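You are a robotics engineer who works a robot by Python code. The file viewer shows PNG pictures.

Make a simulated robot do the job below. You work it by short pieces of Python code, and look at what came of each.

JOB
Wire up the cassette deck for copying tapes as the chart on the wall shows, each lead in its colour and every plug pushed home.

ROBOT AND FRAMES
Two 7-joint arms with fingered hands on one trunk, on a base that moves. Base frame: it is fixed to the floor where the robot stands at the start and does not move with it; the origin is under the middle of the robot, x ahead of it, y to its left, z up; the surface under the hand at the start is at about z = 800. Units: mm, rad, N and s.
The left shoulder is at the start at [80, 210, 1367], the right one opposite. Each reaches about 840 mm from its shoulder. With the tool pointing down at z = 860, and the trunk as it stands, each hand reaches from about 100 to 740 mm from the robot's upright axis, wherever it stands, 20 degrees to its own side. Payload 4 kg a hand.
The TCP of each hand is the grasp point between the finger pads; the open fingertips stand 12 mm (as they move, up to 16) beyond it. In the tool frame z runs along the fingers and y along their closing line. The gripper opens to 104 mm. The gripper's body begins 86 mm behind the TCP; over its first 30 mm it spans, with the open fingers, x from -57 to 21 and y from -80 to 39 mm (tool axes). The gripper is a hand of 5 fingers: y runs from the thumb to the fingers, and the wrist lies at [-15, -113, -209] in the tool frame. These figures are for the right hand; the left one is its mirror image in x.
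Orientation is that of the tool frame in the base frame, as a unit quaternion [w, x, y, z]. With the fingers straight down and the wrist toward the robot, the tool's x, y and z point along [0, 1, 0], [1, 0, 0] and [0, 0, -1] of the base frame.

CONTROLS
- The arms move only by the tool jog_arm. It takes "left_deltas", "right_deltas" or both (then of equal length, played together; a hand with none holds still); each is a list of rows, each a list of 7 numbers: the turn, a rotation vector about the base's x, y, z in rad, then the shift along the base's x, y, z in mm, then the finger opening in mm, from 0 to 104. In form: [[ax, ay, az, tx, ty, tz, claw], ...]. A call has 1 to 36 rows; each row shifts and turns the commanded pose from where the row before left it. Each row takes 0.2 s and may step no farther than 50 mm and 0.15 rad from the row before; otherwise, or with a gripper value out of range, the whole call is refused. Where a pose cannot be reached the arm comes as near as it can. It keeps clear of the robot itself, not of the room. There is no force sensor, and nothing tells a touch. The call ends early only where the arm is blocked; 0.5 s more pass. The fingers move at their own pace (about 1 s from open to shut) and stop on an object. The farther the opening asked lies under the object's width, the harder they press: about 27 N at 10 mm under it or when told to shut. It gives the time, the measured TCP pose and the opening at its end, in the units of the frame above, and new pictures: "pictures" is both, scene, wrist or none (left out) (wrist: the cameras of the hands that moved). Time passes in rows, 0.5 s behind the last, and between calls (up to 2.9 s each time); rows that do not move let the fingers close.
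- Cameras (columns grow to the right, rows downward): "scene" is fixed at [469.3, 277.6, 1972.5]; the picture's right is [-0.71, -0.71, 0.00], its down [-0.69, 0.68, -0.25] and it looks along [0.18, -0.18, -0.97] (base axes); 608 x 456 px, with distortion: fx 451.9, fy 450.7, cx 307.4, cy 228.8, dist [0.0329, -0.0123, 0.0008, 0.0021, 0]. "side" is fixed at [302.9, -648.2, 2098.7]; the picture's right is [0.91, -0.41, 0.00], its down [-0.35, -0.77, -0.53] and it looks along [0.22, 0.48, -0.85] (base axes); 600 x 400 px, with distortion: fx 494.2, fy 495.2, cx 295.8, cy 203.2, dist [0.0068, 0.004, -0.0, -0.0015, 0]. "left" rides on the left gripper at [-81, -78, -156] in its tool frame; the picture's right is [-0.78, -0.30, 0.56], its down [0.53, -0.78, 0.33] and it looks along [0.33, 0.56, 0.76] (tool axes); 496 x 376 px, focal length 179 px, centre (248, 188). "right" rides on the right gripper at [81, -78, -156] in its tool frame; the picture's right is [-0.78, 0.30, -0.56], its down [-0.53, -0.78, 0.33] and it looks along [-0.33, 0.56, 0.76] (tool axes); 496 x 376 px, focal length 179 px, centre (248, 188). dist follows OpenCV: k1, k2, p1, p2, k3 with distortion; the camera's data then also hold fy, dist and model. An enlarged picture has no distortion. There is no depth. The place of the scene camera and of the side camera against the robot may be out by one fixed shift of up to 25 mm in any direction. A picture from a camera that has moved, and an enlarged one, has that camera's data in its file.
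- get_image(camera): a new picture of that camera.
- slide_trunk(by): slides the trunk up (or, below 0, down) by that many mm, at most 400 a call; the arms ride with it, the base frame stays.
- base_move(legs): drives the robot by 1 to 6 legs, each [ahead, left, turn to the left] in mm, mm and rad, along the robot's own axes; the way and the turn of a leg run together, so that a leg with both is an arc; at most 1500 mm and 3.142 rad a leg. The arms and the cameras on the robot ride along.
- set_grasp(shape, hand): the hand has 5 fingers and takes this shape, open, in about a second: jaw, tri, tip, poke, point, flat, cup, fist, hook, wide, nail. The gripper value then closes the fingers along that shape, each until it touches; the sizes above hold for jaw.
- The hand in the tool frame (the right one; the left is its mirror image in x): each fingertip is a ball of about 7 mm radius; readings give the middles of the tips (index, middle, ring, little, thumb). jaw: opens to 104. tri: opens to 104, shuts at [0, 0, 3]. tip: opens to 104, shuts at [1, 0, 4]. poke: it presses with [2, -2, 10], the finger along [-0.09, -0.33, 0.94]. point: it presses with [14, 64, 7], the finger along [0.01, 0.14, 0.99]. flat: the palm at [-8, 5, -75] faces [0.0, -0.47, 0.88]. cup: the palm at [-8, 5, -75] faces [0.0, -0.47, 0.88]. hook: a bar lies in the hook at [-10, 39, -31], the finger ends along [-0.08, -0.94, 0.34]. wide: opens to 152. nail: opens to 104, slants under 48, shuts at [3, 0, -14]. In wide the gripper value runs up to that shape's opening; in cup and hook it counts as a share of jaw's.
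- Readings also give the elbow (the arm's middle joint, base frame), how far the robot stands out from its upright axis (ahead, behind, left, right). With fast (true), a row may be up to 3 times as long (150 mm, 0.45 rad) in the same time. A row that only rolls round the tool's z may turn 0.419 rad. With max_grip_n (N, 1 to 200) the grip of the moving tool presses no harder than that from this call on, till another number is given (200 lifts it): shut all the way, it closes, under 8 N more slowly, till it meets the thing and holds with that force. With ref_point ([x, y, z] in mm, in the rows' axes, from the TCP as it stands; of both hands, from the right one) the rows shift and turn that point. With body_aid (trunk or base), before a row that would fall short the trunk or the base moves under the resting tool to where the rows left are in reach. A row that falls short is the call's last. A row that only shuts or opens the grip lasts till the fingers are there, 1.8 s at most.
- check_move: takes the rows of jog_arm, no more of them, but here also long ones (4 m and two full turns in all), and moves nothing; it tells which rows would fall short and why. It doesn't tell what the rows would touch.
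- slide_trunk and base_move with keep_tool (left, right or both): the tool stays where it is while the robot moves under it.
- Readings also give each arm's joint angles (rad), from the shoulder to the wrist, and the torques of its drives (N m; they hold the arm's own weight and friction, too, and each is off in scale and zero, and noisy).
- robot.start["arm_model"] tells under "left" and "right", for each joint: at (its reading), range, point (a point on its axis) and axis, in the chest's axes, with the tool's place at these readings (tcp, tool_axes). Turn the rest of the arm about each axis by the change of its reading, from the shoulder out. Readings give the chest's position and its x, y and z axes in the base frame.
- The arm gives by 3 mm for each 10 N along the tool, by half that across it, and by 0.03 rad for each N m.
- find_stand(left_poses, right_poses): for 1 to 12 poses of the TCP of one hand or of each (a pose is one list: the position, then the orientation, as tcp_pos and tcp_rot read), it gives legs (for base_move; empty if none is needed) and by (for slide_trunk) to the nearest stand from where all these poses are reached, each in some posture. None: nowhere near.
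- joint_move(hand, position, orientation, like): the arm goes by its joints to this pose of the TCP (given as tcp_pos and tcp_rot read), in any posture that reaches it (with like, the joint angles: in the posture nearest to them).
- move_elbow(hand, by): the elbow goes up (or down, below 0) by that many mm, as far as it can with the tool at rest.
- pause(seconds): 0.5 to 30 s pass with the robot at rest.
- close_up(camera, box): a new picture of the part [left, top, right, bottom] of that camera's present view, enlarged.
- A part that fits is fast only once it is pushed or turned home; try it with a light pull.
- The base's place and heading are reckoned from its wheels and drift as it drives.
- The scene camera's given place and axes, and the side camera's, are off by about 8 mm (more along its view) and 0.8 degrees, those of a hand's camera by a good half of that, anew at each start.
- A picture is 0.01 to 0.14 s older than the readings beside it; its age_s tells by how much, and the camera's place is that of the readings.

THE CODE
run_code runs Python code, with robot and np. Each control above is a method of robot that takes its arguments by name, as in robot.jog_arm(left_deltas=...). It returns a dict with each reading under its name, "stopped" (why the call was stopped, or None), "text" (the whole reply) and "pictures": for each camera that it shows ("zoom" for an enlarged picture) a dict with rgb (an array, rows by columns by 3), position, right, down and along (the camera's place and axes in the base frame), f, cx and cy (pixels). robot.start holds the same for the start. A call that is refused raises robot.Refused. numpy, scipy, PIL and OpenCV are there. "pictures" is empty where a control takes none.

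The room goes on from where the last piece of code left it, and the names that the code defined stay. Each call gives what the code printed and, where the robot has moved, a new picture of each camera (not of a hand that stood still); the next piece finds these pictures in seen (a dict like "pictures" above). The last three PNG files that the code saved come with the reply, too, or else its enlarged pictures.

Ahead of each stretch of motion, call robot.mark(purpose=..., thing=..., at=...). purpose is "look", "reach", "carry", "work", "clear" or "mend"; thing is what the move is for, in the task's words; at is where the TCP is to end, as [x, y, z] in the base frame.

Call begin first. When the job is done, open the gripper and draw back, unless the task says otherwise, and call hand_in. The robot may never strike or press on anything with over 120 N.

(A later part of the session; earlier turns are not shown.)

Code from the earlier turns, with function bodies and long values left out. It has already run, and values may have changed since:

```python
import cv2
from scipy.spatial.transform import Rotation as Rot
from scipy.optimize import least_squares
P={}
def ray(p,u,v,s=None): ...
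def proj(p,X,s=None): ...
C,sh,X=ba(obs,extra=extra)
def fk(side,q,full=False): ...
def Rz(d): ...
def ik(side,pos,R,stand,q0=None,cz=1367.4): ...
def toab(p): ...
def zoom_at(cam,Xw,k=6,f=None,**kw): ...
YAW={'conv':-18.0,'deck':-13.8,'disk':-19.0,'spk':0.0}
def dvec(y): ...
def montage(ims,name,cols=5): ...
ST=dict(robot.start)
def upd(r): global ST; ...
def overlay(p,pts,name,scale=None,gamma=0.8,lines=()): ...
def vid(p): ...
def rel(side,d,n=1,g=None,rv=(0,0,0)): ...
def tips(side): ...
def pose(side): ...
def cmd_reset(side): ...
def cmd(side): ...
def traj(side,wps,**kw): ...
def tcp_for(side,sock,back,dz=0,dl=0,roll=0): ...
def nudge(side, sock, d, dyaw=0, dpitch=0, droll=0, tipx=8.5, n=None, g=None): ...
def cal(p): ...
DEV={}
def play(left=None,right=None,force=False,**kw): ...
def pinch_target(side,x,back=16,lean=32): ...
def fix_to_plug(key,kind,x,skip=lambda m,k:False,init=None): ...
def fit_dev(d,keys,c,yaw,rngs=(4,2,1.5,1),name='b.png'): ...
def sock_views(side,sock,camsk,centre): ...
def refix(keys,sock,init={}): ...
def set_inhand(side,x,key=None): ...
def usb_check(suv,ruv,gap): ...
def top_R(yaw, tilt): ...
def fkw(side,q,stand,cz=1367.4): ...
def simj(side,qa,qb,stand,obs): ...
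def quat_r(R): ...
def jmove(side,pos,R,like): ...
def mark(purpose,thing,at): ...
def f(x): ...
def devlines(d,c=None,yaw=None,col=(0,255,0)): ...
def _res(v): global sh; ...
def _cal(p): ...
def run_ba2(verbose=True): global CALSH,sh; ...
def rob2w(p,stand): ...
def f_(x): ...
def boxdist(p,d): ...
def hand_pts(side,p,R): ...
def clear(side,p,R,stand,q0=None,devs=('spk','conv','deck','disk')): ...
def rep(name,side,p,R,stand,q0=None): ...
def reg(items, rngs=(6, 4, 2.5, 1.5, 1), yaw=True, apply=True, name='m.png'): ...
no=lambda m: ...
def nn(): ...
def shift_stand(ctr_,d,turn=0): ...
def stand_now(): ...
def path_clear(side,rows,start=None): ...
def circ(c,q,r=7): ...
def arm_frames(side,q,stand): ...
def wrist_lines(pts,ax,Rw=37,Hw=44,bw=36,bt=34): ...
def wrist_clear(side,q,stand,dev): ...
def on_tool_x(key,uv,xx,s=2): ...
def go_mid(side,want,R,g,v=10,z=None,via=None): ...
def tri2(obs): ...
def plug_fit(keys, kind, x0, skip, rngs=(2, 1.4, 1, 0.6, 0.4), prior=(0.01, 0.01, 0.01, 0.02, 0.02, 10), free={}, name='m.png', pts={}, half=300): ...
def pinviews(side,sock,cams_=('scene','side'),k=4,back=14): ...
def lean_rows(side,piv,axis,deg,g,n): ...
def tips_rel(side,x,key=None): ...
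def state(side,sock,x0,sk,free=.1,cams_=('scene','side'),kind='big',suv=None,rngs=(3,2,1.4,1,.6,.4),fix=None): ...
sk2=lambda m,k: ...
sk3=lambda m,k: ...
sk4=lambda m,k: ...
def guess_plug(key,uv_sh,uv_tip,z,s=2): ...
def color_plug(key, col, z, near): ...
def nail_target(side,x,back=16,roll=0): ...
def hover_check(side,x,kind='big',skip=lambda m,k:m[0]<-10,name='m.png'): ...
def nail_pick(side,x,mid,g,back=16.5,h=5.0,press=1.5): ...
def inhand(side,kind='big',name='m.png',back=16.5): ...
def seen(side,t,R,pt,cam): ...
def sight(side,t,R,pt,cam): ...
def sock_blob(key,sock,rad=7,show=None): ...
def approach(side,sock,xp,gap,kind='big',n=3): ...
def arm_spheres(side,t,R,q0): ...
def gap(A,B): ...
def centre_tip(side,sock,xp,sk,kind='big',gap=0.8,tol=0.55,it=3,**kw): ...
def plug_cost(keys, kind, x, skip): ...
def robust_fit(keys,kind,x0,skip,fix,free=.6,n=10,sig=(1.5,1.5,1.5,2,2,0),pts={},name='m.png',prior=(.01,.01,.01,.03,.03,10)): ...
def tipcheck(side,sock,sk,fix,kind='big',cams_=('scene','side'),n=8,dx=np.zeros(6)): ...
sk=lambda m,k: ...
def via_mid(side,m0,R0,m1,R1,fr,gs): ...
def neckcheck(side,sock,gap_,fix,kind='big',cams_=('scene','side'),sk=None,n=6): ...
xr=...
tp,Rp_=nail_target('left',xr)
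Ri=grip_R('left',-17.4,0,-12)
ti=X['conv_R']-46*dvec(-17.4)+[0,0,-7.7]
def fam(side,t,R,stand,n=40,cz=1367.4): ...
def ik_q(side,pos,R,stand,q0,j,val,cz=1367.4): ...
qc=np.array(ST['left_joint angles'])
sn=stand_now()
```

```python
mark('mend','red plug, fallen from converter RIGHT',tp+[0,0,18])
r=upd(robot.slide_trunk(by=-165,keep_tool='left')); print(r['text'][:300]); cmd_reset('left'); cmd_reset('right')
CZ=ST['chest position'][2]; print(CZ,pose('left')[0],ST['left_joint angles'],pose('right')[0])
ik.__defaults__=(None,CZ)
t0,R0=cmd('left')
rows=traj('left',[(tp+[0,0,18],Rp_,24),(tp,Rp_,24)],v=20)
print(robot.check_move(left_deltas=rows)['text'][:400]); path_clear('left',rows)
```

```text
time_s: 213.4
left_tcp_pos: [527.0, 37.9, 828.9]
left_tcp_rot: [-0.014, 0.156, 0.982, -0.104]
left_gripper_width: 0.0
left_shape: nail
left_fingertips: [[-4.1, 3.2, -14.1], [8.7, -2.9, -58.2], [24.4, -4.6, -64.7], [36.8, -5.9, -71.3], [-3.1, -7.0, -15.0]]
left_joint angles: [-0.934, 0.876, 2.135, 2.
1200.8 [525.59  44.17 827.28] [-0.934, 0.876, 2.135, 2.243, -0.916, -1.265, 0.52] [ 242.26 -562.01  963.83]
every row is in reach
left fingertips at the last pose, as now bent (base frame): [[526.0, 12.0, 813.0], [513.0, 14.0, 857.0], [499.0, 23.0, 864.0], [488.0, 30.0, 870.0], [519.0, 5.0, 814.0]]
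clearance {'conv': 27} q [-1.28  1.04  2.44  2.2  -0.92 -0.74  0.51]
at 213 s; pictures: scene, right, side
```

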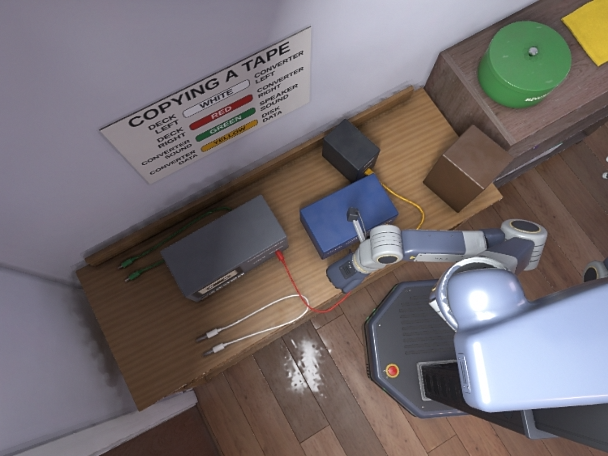

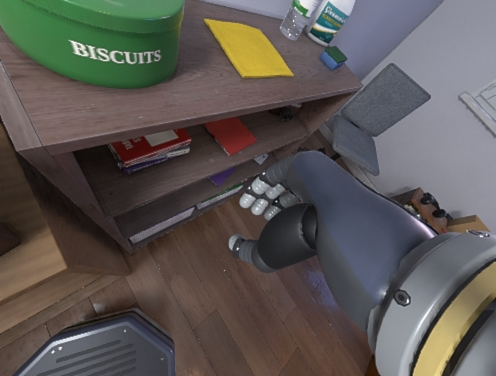

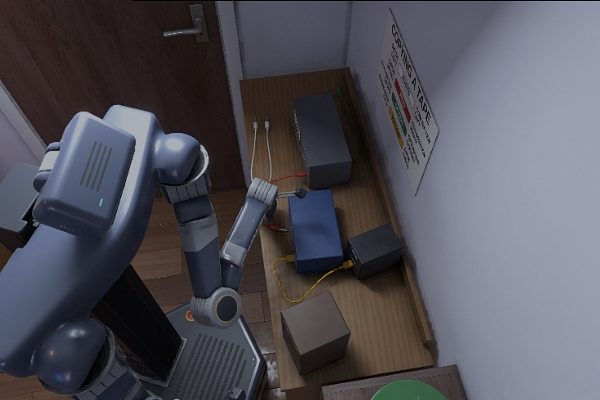

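```python
tp,Rp_=nail_target('left',xr,back=17.5)
mark('mend','red plug, fallen from converter RIGHT',tp)
rows=traj('left',[(tp+[0,0,18],Rp_,24)],v=22)
r=play(left=rows)
xx,mid=hover_check('left',xr,skip=lambda m,k:m[0]<-10 or m[0]>20)
```

```text
left at [519.62  20.78 817.9 ] err [ 1.11  1.15 -0.32] [6. 0. 3.] w 24.0 q [-1.37  0.99  2.4   2.25 -0.95 -0.87  0.57]
  v_left 86 med|e| 0.03;
fit [536.6    7.85 807.93 -38.14   2.3    0.  ]
index [-19.63  20.93  23.55] thumb [-18.79 -19.17  25.46] mid [-19.21   0.88  24.5 ]
at 215 s; pictures: scene, left, side, m.png
```

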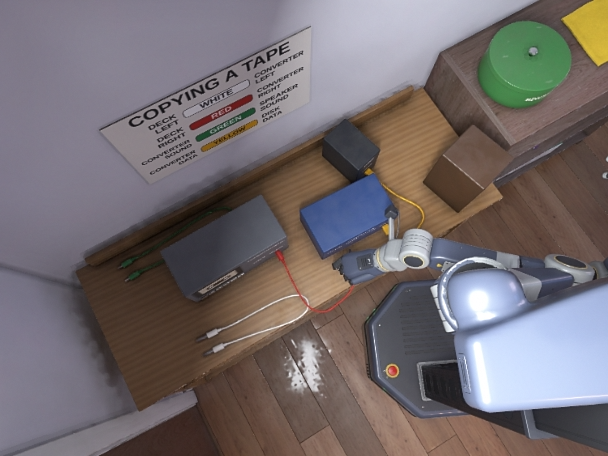

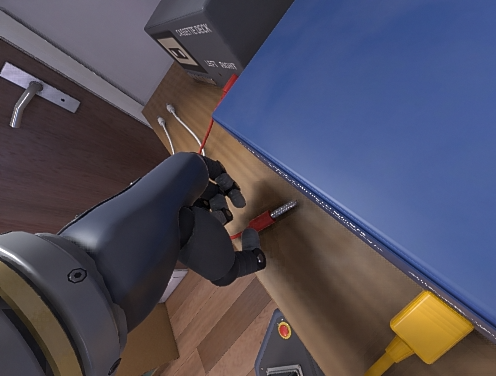

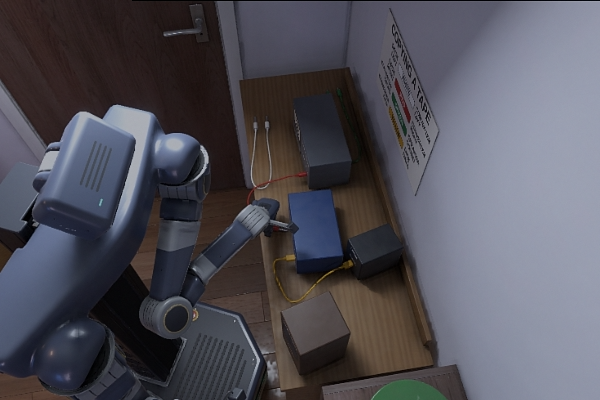

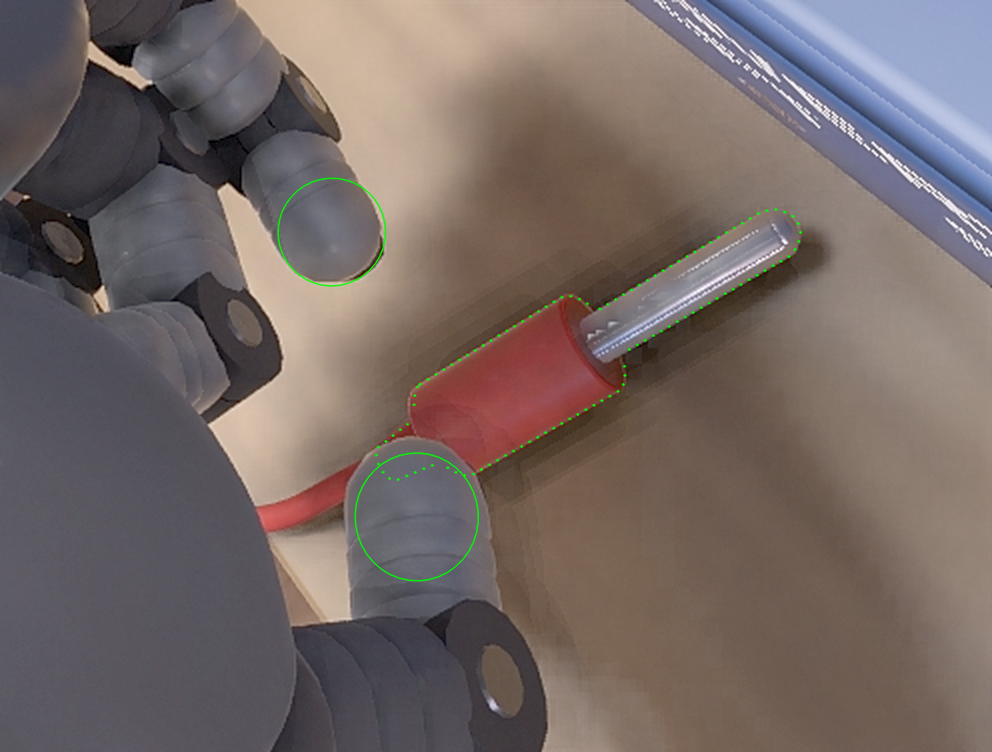

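```python
xq=xx.copy(); e=nail_pick('left',xq,mid,24,back=17.0,h=5.0,press=1.5)
print(Rz(-xq[3])@((tips('left')[0]+tips('left')[4])/2-xq[:3]))
if e>-0.3:
    play(left=rel('left',[0,0,0],1,g=0),max_grip_n=5,blend=0)
    play(left=rel('left',[0,0,24],3,g=0),blend=0.3)
    xi=inhand('left')
```

```text
left at [520.13  18.06 797.22] err [0.27 0.38 0.1 ] [3. 2. 1.] w 23.7 q [-1.39  0.97  2.44  2.19 -0.95 -0.82  0.62]
stands above its aim by -0.1
[-16.95  -1.34   2.96]
left at [520.04  17.96 797.5 ] err [0.18 0.29 0.37] [3. 2. 1.] w 7.6 q [-1.38  0.97  2.44  2.19 -0.95 -0.82  0.62]
left at [520.8   16.64 820.45] err [ 0.93 -1.04 -0.67] [3. 2. 2.] w 7.5 q [-1.37  1.    2.37  2.26 -0.97 -0.88  0.58]
  v_left 123 med|e| 0.02;
fit [536.14   3.04 831.53 -37.69   1.79   0.  ]
index [-16.23  12.07   2.19] thumb [-16.72 -12.14   4.34] mid [-16.47  -0.04   3.27]
in hand [-19.92  -2.1  -11.51] w 7.5
at 219 s; pictures: scene, left, side, m.png
```

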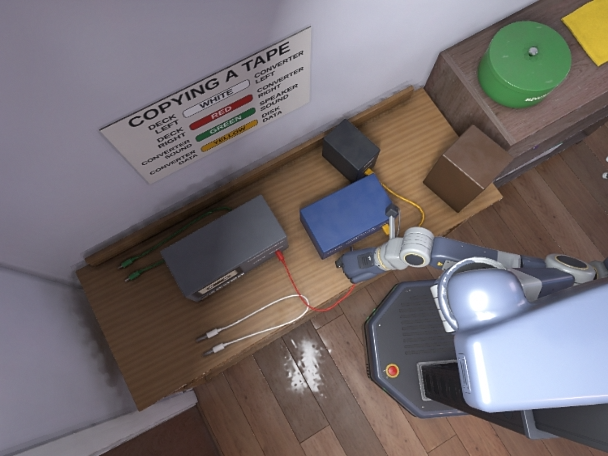

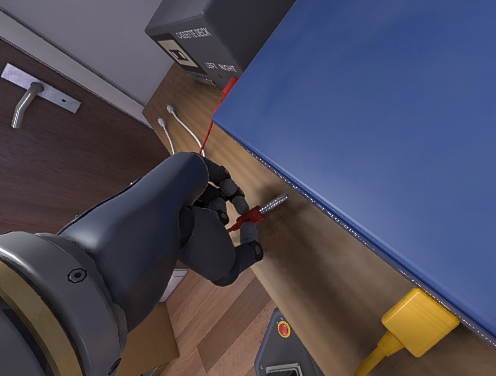

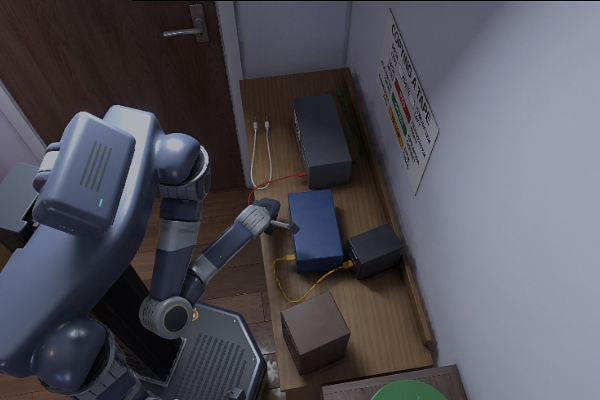

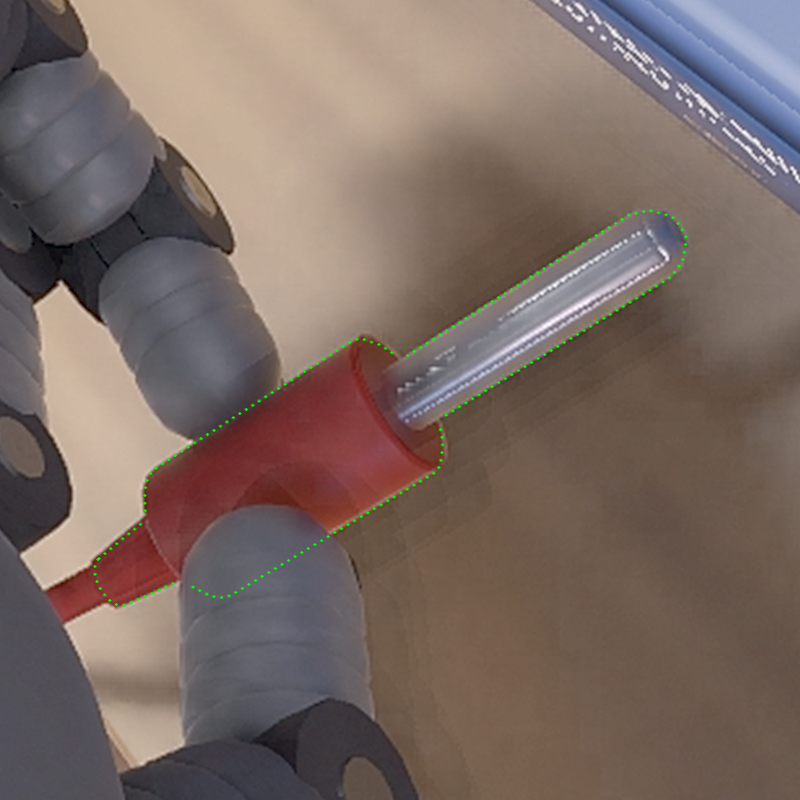

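```python
t1,R1=tcp_for('left','conv_R',34.5,roll=-12)
mark('carry','red plug to converter RIGHT',tcp_for('left','conv_R',18,roll=-12)[0])
t0,R0=cmd('left')
rows=traj('left',[(t1-3*dvec(-17.4)+[0,0,0],R1,0),(t1,R1,0)],v=18,w=.1)
path_clear('left',rows); r=play(left=rows,blend=0)
skp=lambda m,k: m[0]<-8 if k!='v_left' else (m[0]<-27 or -23<m[0]<-8 or m[0]>27)
pinviews('left','conv_R',back=16)
montage([overlay(P[k],{'S':X['conv_R']},None,scale=.8,gamma=.55) for k in('v_left','v_scene','v_side')],'m.png',2)
```

```text
clearance {'conv': 30} q [-0.87  0.91  2.08  2.22 -1.01 -1.27  0.51]
left at [528.67  46.46 829.05] err [ 1.31  1.15 -0.82] [1. 4. 4.] w 7.5 q [-0.89  0.86  2.07  2.21 -0.99 -1.31  0.53]
at 220 s; pictures: scene, left, side, m.png
```

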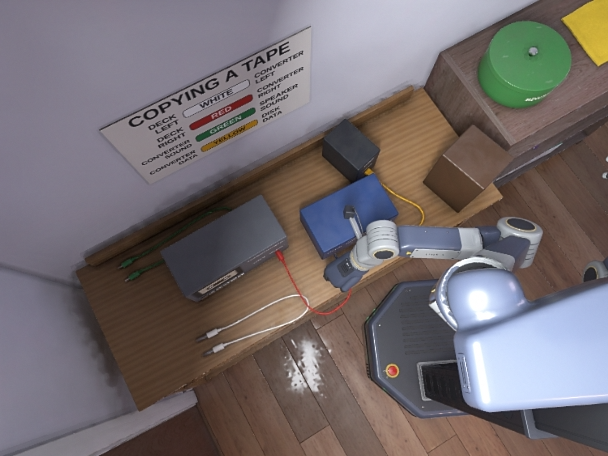

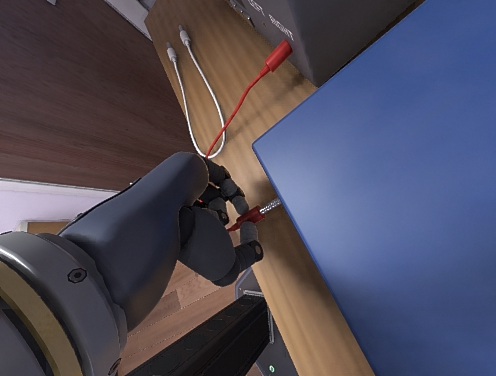

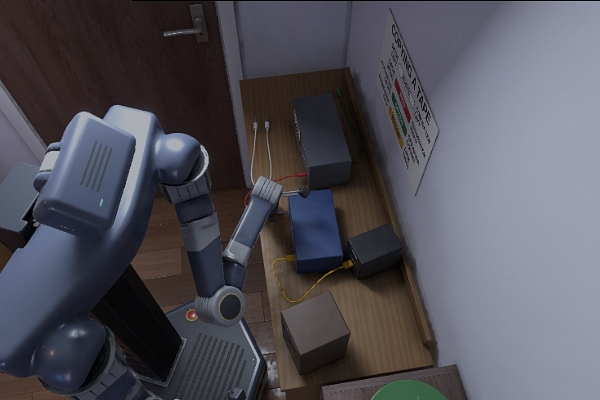

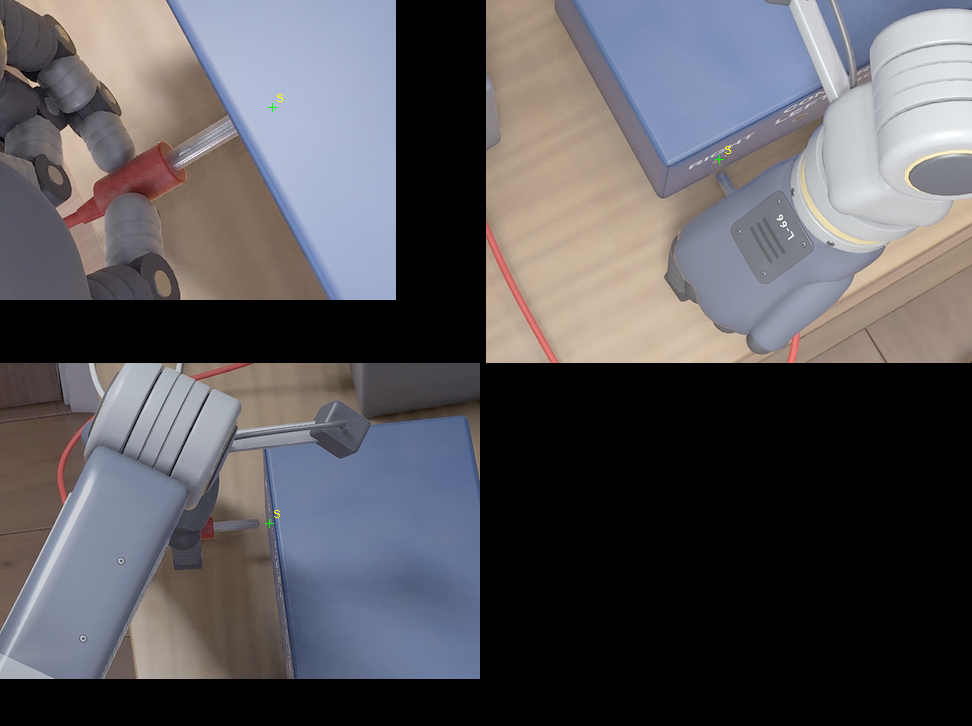

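```python
def skq(m,k):
    if k=='v_left': return m[0]<-27 or -23<m[0]<-8 or m[0]>22
    if k=='v_scene': return m[0]<17
    return m[0]<-4
x,e=tipcheck('left','conv_R',skq,[-1.9,.7,-.4])
```

```text
edge strength [17.07 16.54 15.61]
v_left fix [-1.58  1.01 -0.38]
  v_left 133 med|e| 0.04;  v_scene 59 med|e| 0.03;  v_side 150 med|e| 0.02;
fit [546.57  42.49 838.4  -16.79  -3.61 -11.96]
tip vs socket (along,left,up) [-5.74  2.93 -4.31] yaw err 0.6 pitch -3.6 roll -12.0
index [-16.1   12.27  -0.31] thumb [-17.14 -10.97   6.76] mid [-16.62   0.65   3.22]
lag [-0.66 -1.97  0.97]
at 220 s; pictures: m.png
```

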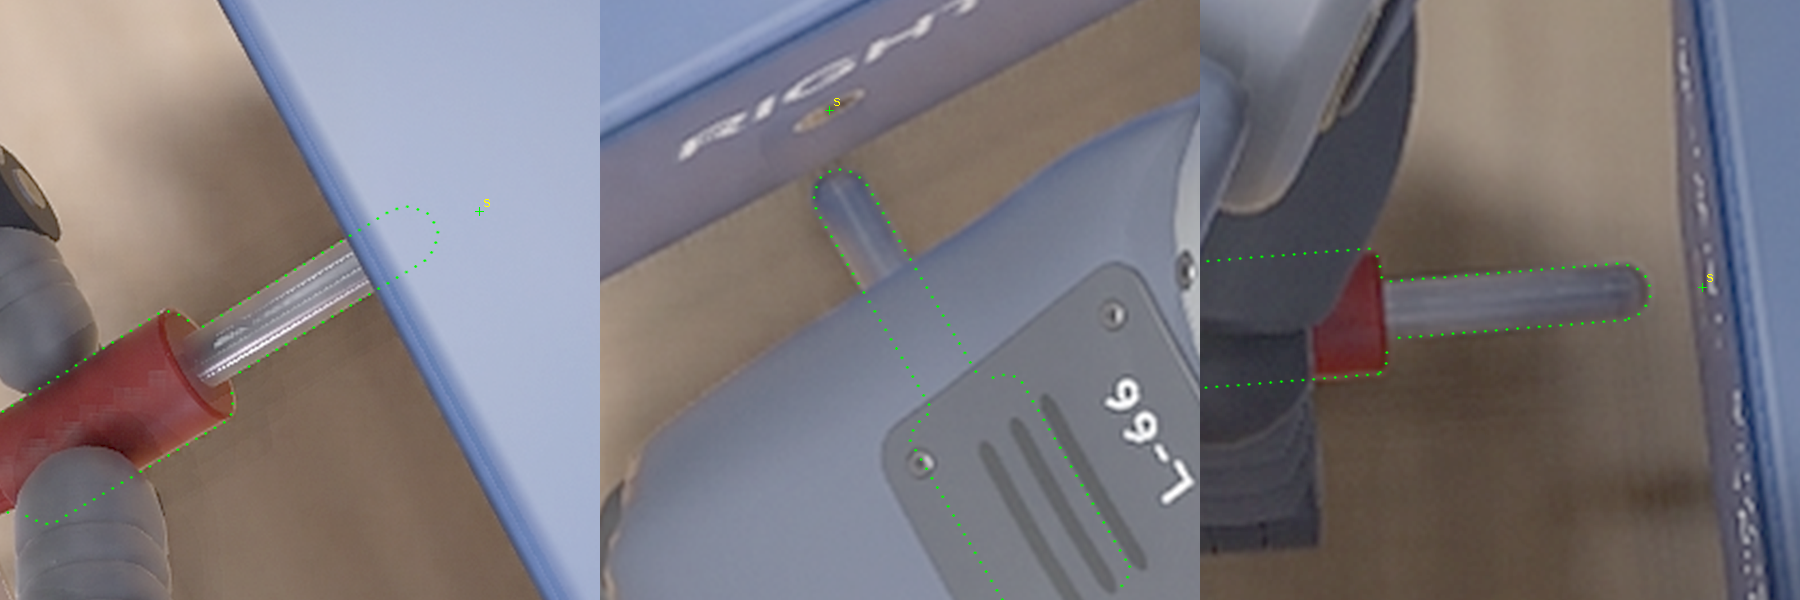

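```python
x0=approach('left','conv_R',x,1.7,n=3)
x,e=tipcheck('left','conv_R',skq,P['v_left']['fix'].copy(),n=6)
```

```text
left at [531.55  42.53 830.53] err [ 0.63  0.98 -1.13] [4. 2. 5.] w 7.5 q [-0.93  0.88  2.11  2.24 -0.94 -1.27  0.54]
edge strength [16.72 19.04 16.51]
v_left fix [-1.68  0.78 -0.41]
  v_left 134 med|e| 0.03;  v_scene 60 med|e| 0.03;  v_side 153 med|e| 0.03;
fit [549.94  38.14 841.04 -17.42   0.18 -11.89]
tip vs socket (along,left,up) [-1.17 -0.54  0.31] yaw err -0.0 pitch 0.2 roll -11.9
index [-16.33  12.42  -0.75] thumb [-17.19 -10.83   6.31] mid [-16.76   0.79   2.78]
lag [-1.03 -1.96  1.8 ]
at 221 s; pictures: scene, left, side, m.png
```

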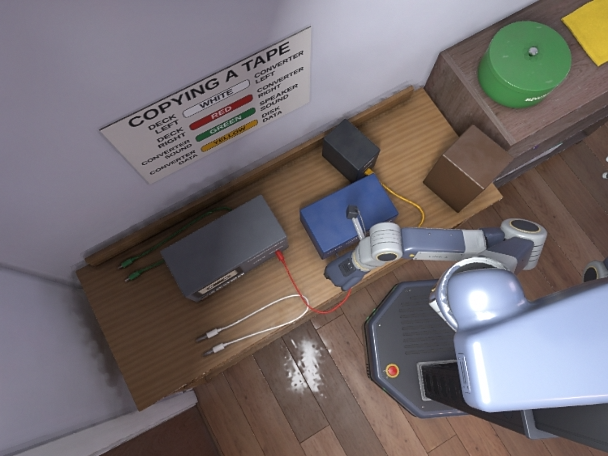

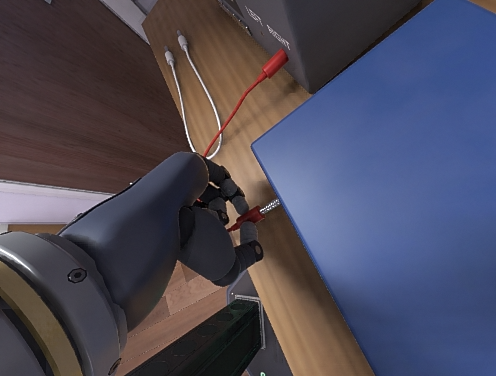

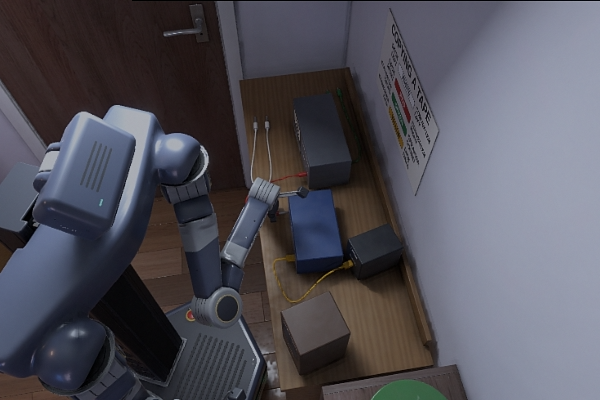

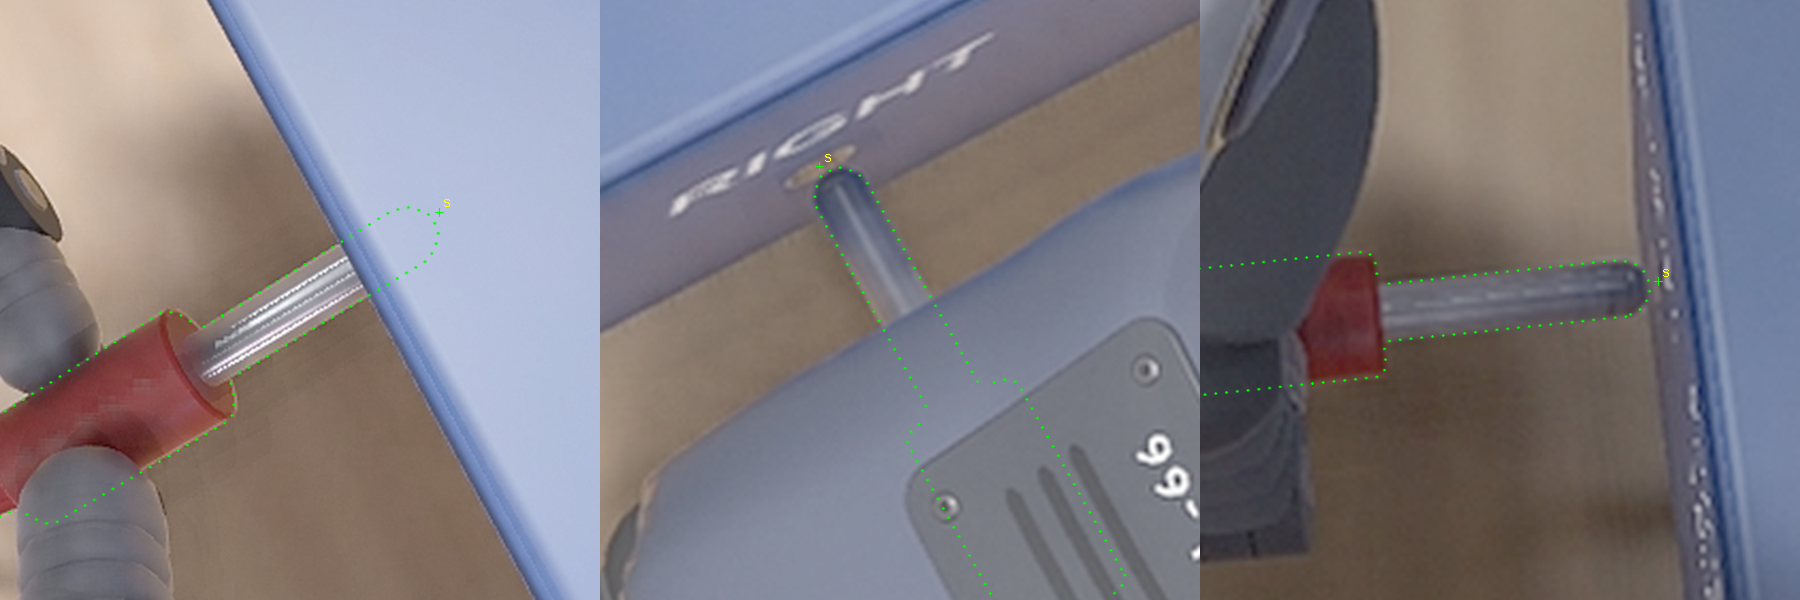

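```python
mark('work','red plug into converter RIGHT',cmd('left')[0]+24*dvec(-17.4))
rows=nudge('left','conv_R',[0.8,.5,-.3],n=1)+rel('left',5*dvec(-17.4),2)
play(left=rows,blend=0)
def skq2(d):
    def f(m,k):
        if m[0]>30-d-3: return True
        if k=='v_left': return m[0]<-27 or -23<m[0]<-8 or m[0]>22-d
        if k=='v_scene': return m[0]<17
        return m[0]<-4
    return f
x,e=tipcheck('left','conv_R',skq2(4.5),P['v_left']['fix'].copy(),n=5)
```

```text
left at [538.34  40.56 831.51] err [1.73 0.25 0.15] [4. 2. 4.] w 7.5 q [-0.91  0.87  2.08  2.22 -0.95 -1.27  0.55]
edge strength [14.   18.92 15.62]
v_left fix [-2.31  0.79 -1.84]
  v_left 97 med|e| 0.07;  v_scene 21 med|e| 0.04;  v_side 114 med|e| 0.02;
fit [555.18  36.51 841.24 -16.63  -1.15 -11.85]
tip vs socket (along,left,up) [ 4.32 -0.12 -0.18] yaw err 0.7 pitch -1.2 roll -11.9
index [-15.83  12.23  -0.08] thumb [-17.2  -11.02   6.93] mid [-16.52   0.6    3.43]
lag [-1.66 -1.25 -1.15]
at 222 s; pictures: scene, left, side, m.png
```

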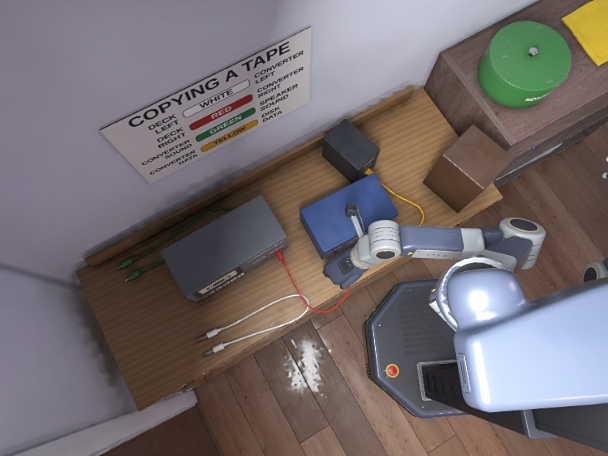

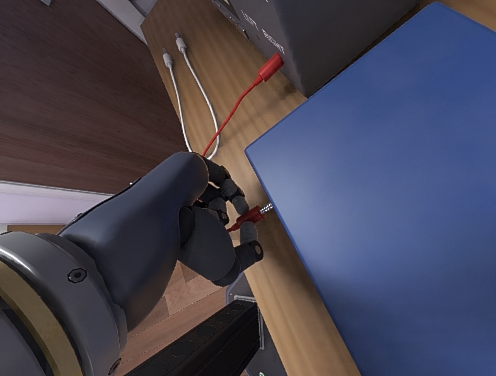

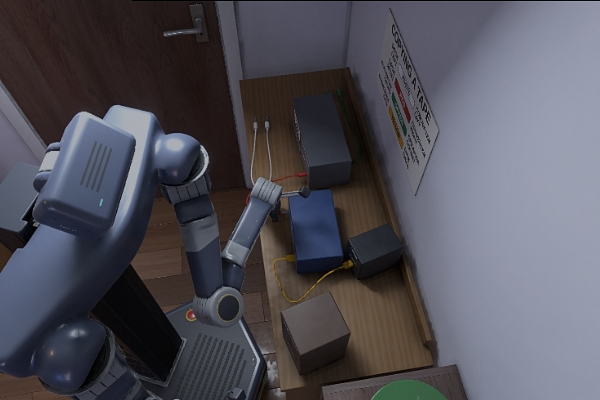

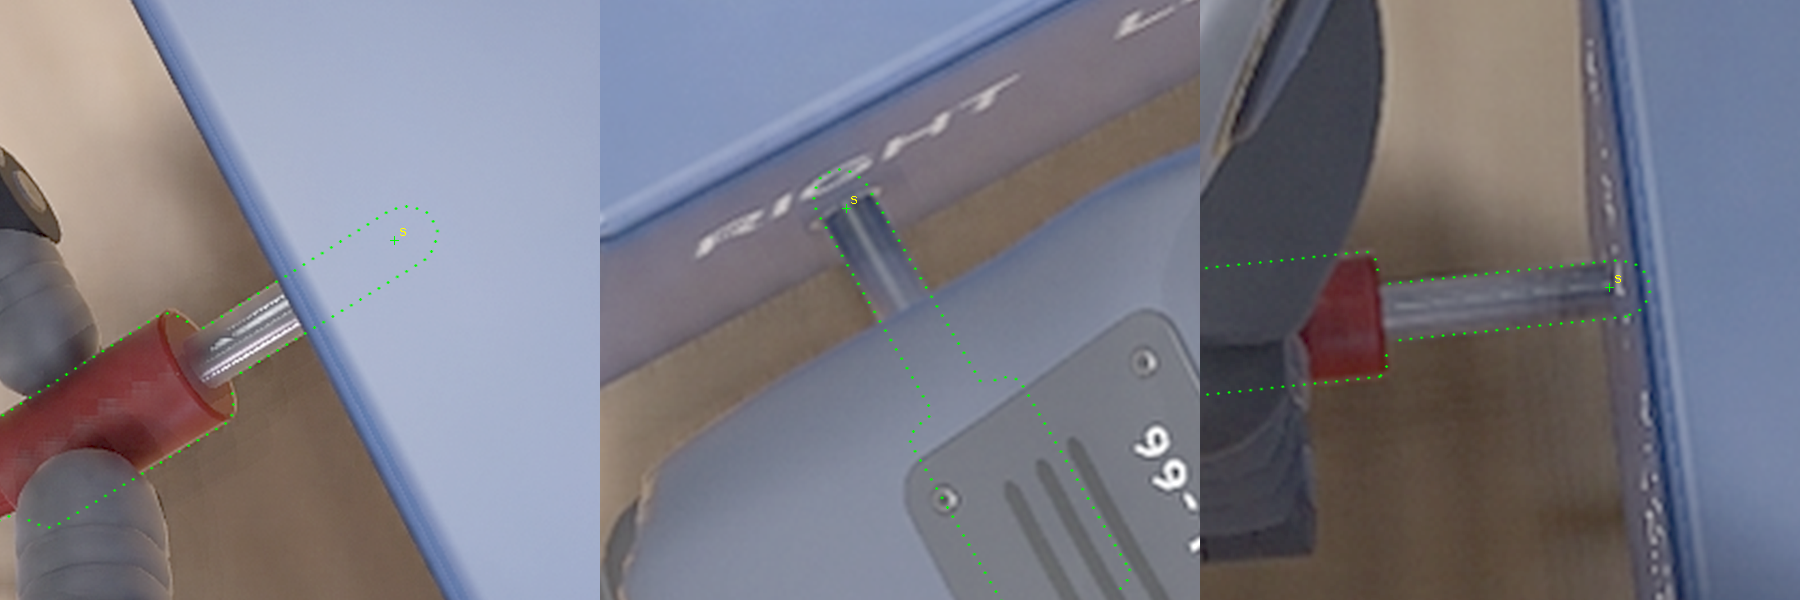

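```python
zoom_at('side',DEV['conv']['c'],k=3,key='cref_side'); zoom_at('scene',DEV['conv']['c'],k=3,key='cref_scene')
n_=dvec(-17.4)
play(left=rel('left',6*n_+[0,0,-.5],2),blend=0)
play(left=rel('left',[0,0,0],2)+rel('left',14*n_,5),max_grip_n=22,blend=0)
x=neckcheck('left','conv_R',10,P['v_left']['fix'].copy(),cams_=('side',),sk=lambda m,k:m[0]>5 or (m[0]<-8 if k!='v_left' else (m[0]<-27 or -20<m[0]<-4)))
```

```text
left at [542.53  39.58 829.54] err [ 0.2   1.09 -1.32] [4. 2. 5.] w 7.5 q [-0.89  0.87  2.06  2.2  -0.96 -1.28  0.55]
left at [553.85  37.18 829.76] err [-1.81  2.89 -1.1 ] [-1.  3.  6.] w 5.6 q [-0.85  0.87  2.    2.17 -0.99 -1.29  0.57]
edge strength [ 5.83 14.54]
v_left fix [-2.24  0.86 -1.84]
  v_left 26 med|e| 0.05;  v_side 51 med|e| 0.03;
fit [569.96  33.55 839.64 -15.98  -3.83  -0.  ]
tip vs socket (along,left,up) [-10.69   1.08  -1.18] yaw err 1.4 pitch -3.8 roll -0.0
index [-15.74  12.77  -3.83] thumb [-16.93  -9.54   4.62] mid [-16.33   1.62   0.4 ]
lag [ 2.67 -3.01  1.65] w 5.6
at 225 s; pictures: scene, left, side, m.png
```

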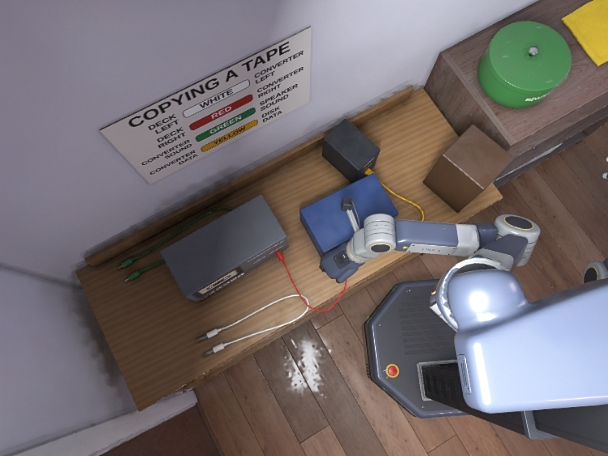

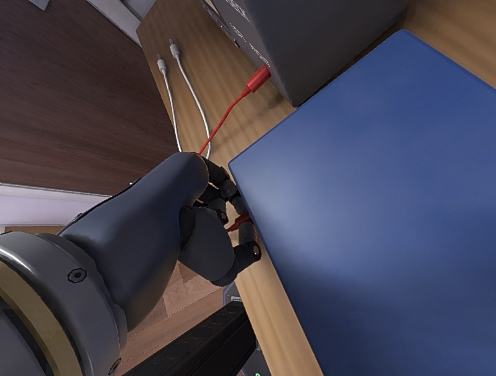

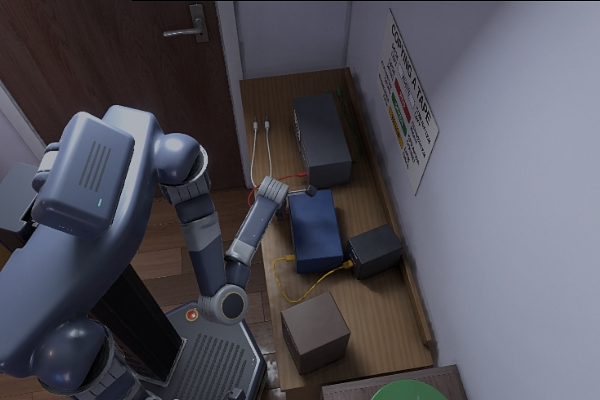

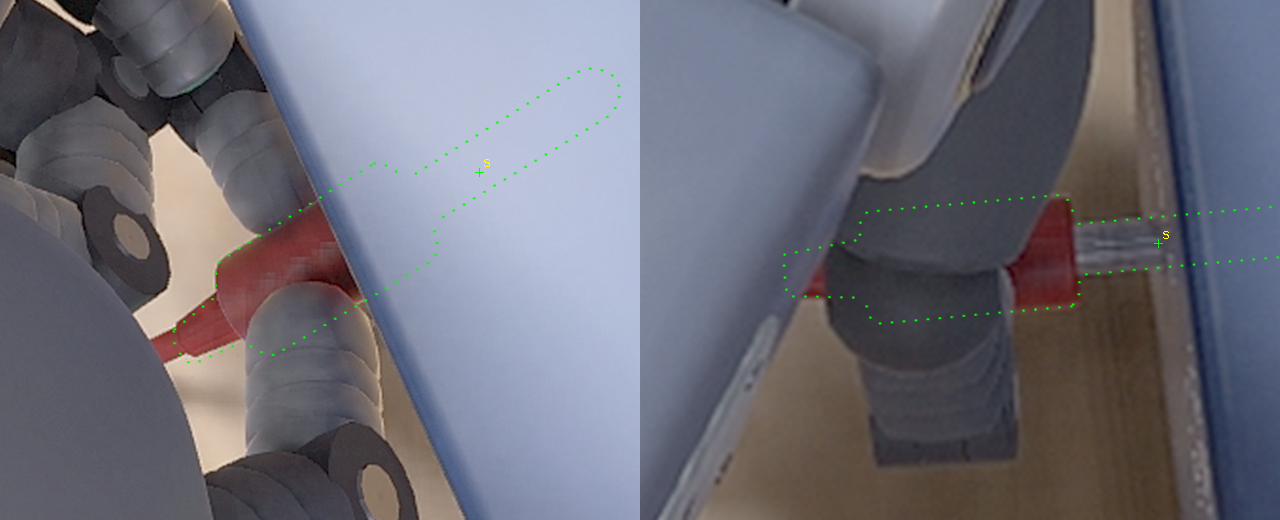

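```python
def dev_moved(d,ref,cam='side',corners=None,key='cnow'):
    # shift of the device's top corners since the reference picture (template match), in its own axes
    zoom_at(cam,REFC[ref],k=3,key=key); A=cv2.cvtColor(P[ref]['rgb'],cv2.COLOR_RGB2GRAY).astype(np.float32); B=cv2.cvtColor(P[key]['rgb'],cv2.COLOR_RGB2GRAY).astype(np.float32)
    q=cal(P[ref]); out={}
    for c in corners or [k for k in DEV[d]['loc'] if '_t' in k]:
        p=REFX[ref][c]; u,v=proj(q,p,1); u,v=int(u),int(v); h=12; s=22
        if not(s+h<=u<A.shape[1]-s-h and s+h<=v<A.shape[0]-s-h): continue
        T=A[v-h:v+h+1,u-h:u+h+1]; S=B[v-h-s:v+h+s+1,u-h-s:u+h+s+1]
        M=cv2.matchTemplate(cv2.resize(S,None,fx=4,fy=4,interpolation=cv2.INTER_CUBIC),cv2.resize(T,None,fx=4,fy=4,interpolation=cv2.INTER_CUBIC),cv2.TM_CCOEFF_NORMED)
        _,mx,_,l=cv2.minMaxLoc(M); du,dv=l[0]/4-s,l[1]/4-s
        def pt(uu,vv):
            a,dd=ray(q,uu,vv,1); return a+dd*(p[2]-a[2])/dd[2]
        out[c]=(Rz(-YAW[d])@(pt(u+du,v+dv)-pt(u,v)))[:2].round(1),round(mx,2)
    print('moved',out); return out
REFC={'cref_side':DEV['conv']['c'].copy(),'cref_scene':DEV['conv']['c'].copy()}; REFX={k:{c:X[c].copy() for c in DEV['conv']['loc']} for k in REFC}
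dev_moved('conv','cref_side'); dev_moved('conv','cref_scene','scene');
```

```text
moved {'conv_tFL': (array([17.8,  1.4]), 0.94), 'conv_tFR': (array([12.4,  0. ]), 0.77), 'conv_tBR': (array([0., 0.]), 1.0), 'conv_tBL': (array([0., 0.]), 1.0)}
moved {'conv_tFL': (array([ 0.2, -0.1]), 0.92), 'conv_tFR': (array([0., 0.]), 0.98), 'conv_tBR': (array([0., 0.]), 1.0), 'conv_tBL': (array([0., 0.]), 1.0)}
at 225 s; pictures: 1269_zoom.png, 1271_zoom.png
```

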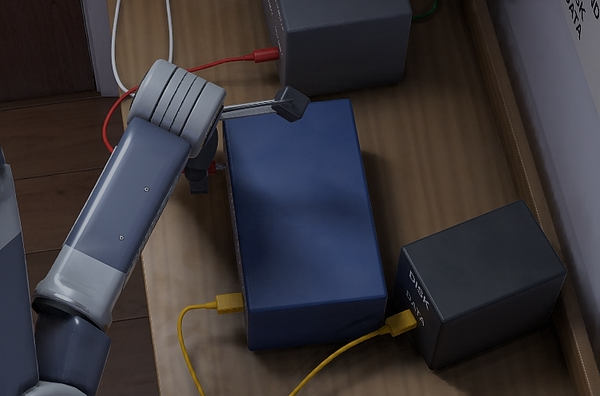

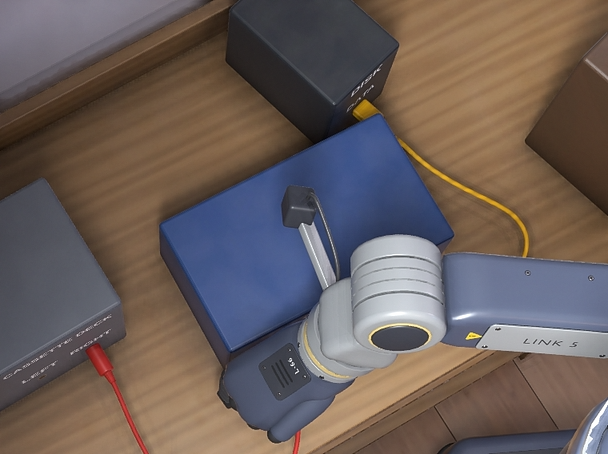

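```python
l_=np.array([-n_[1],n_[0],0])
play(left=rel('left',7*n_+.6*l_,3),blend=0)
skn=lambda g:(lambda m,k:m[0]>g-2.5 or (m[0]<-8 if k!='v_left' else (m[0]<-27 or m[0]>-20)))
dev_moved('conv','cref_scene','scene',['conv_tBL','conv_tBR','conv_tFR']);
x=neckcheck('left','conv_R',6,P['v_left']['fix'].copy(),cams_=('side',),sk=skn(6))
```

```text
left at [559.67  36.11 830.35] err [-2.85  3.35 -0.51] [1. 1. 6.] w 5.5 q [-0.83  0.86  1.98  2.15 -1.   -1.3   0.58]
moved {'conv_tBL': (array([ 5.3, -1.5]), 0.96), 'conv_tBR': (array([-0.3, -0.1]), 0.97), 'conv_tFR': (array([-0.2,  1.6]), 0.93)}
edge strength [11.75 13.93]
v_left fix [-2.25  0.4  -1.95]
  v_left 28 med|e| 0.03;  v_side 44 med|e| 0.01;
fit [575.    32.64 841.33 -17.88  -0.5   -0.  ]
tip vs socket (along,left,up) [-5.6   1.71  0.51] yaw err -0.5 pitch -0.5 roll -0.0
index [-15.55  12.51  -3.17] thumb [-17.61  -9.93   4.92] mid [-16.58   1.29   0.87]
lag [ 3.9  -3.79  0.17] w 5.5
at 226 s; pictures: scene, left, side, m.png
```

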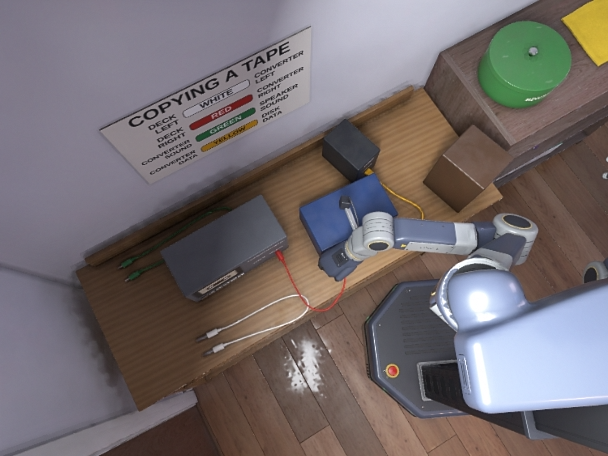

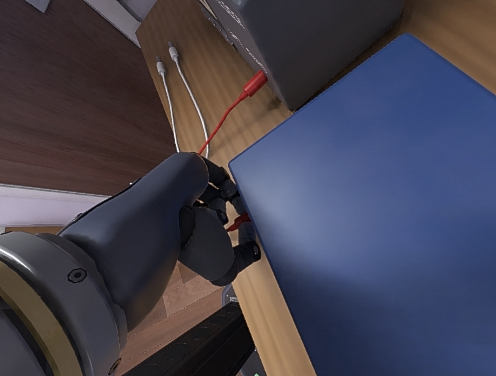

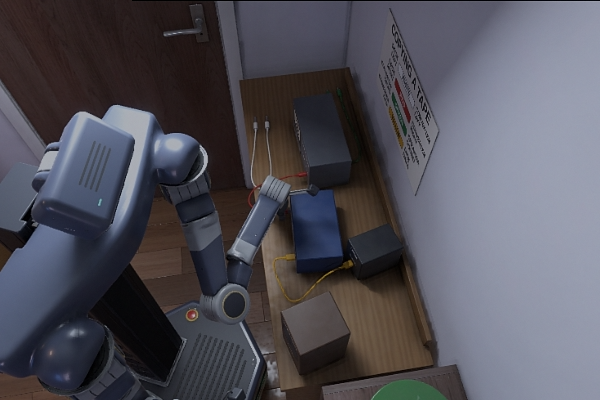

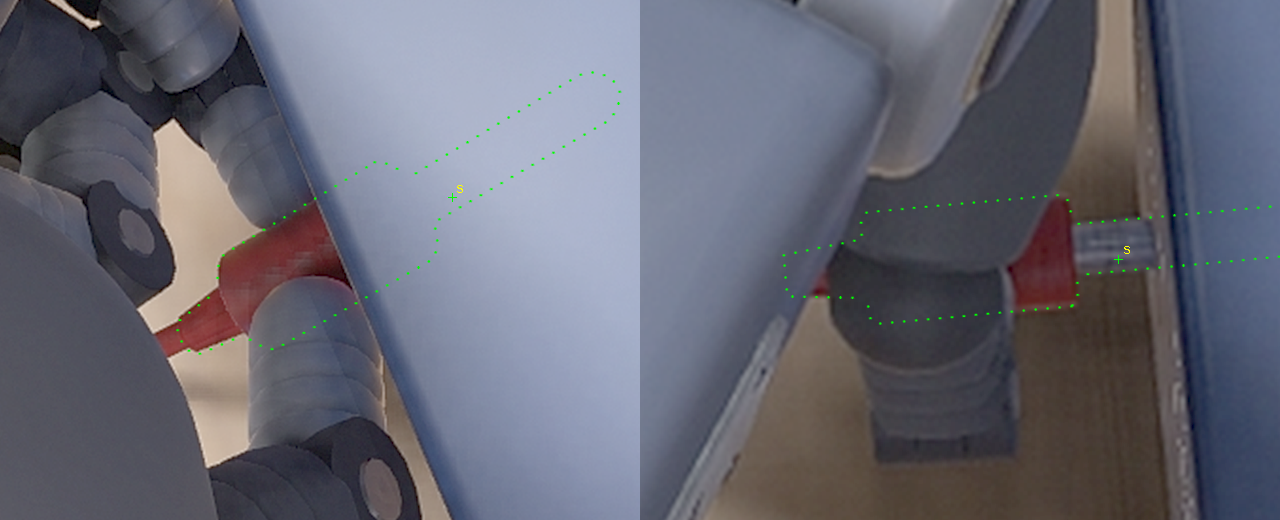

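```python
t0,R0=cmd('left')
mark('clear','red plug at converter RIGHT',t0-20*n_+[0,0,150])
rows=rel('left',-4.5*n_+1.2*l_,2,g=0)+rel('left',[0,0,0],2,g=30)
play(left=rows,blend=0)
t0,R0=cmd('left')
rows=traj('left',[(t0+[0,0,35]-2*n_,R0,30),(t0-15*n_+[0,0,150],R0,30)],v=35)
path_clear('left',rows); play(left=rows)
zoom_at('side',X['conv_R'],k=5,key='v_side'); zoom_at('scene',X['conv_R'],k=5,key='v_scene')
montage([overlay(P[k],{'S':X['conv_R']},None,scale=1,gamma=.55) for k in('v_scene','v_side')],'m.png',2)
```

```text
left at [560.21  36.18 829.87] err [ 1.6   0.88 -0.99] [-2. -3.  1.] w 30.8 q [-0.84  0.86  1.99  2.16 -0.99 -1.29  0.57]
clearance {'spk': 67, 'conv': 9} q [-0.59  1.48  1.49  2.37 -1.65 -1.26  0.22]
left at [544.23  42.6  980.35] err [-0.05  2.84 -0.51] [-1. -3.  2.] w 30.8 q [-0.51  1.07  1.3   2.38 -1.46 -1.67  0.2 ]
at 229 s; pictures: scene, left, side, m.png
```

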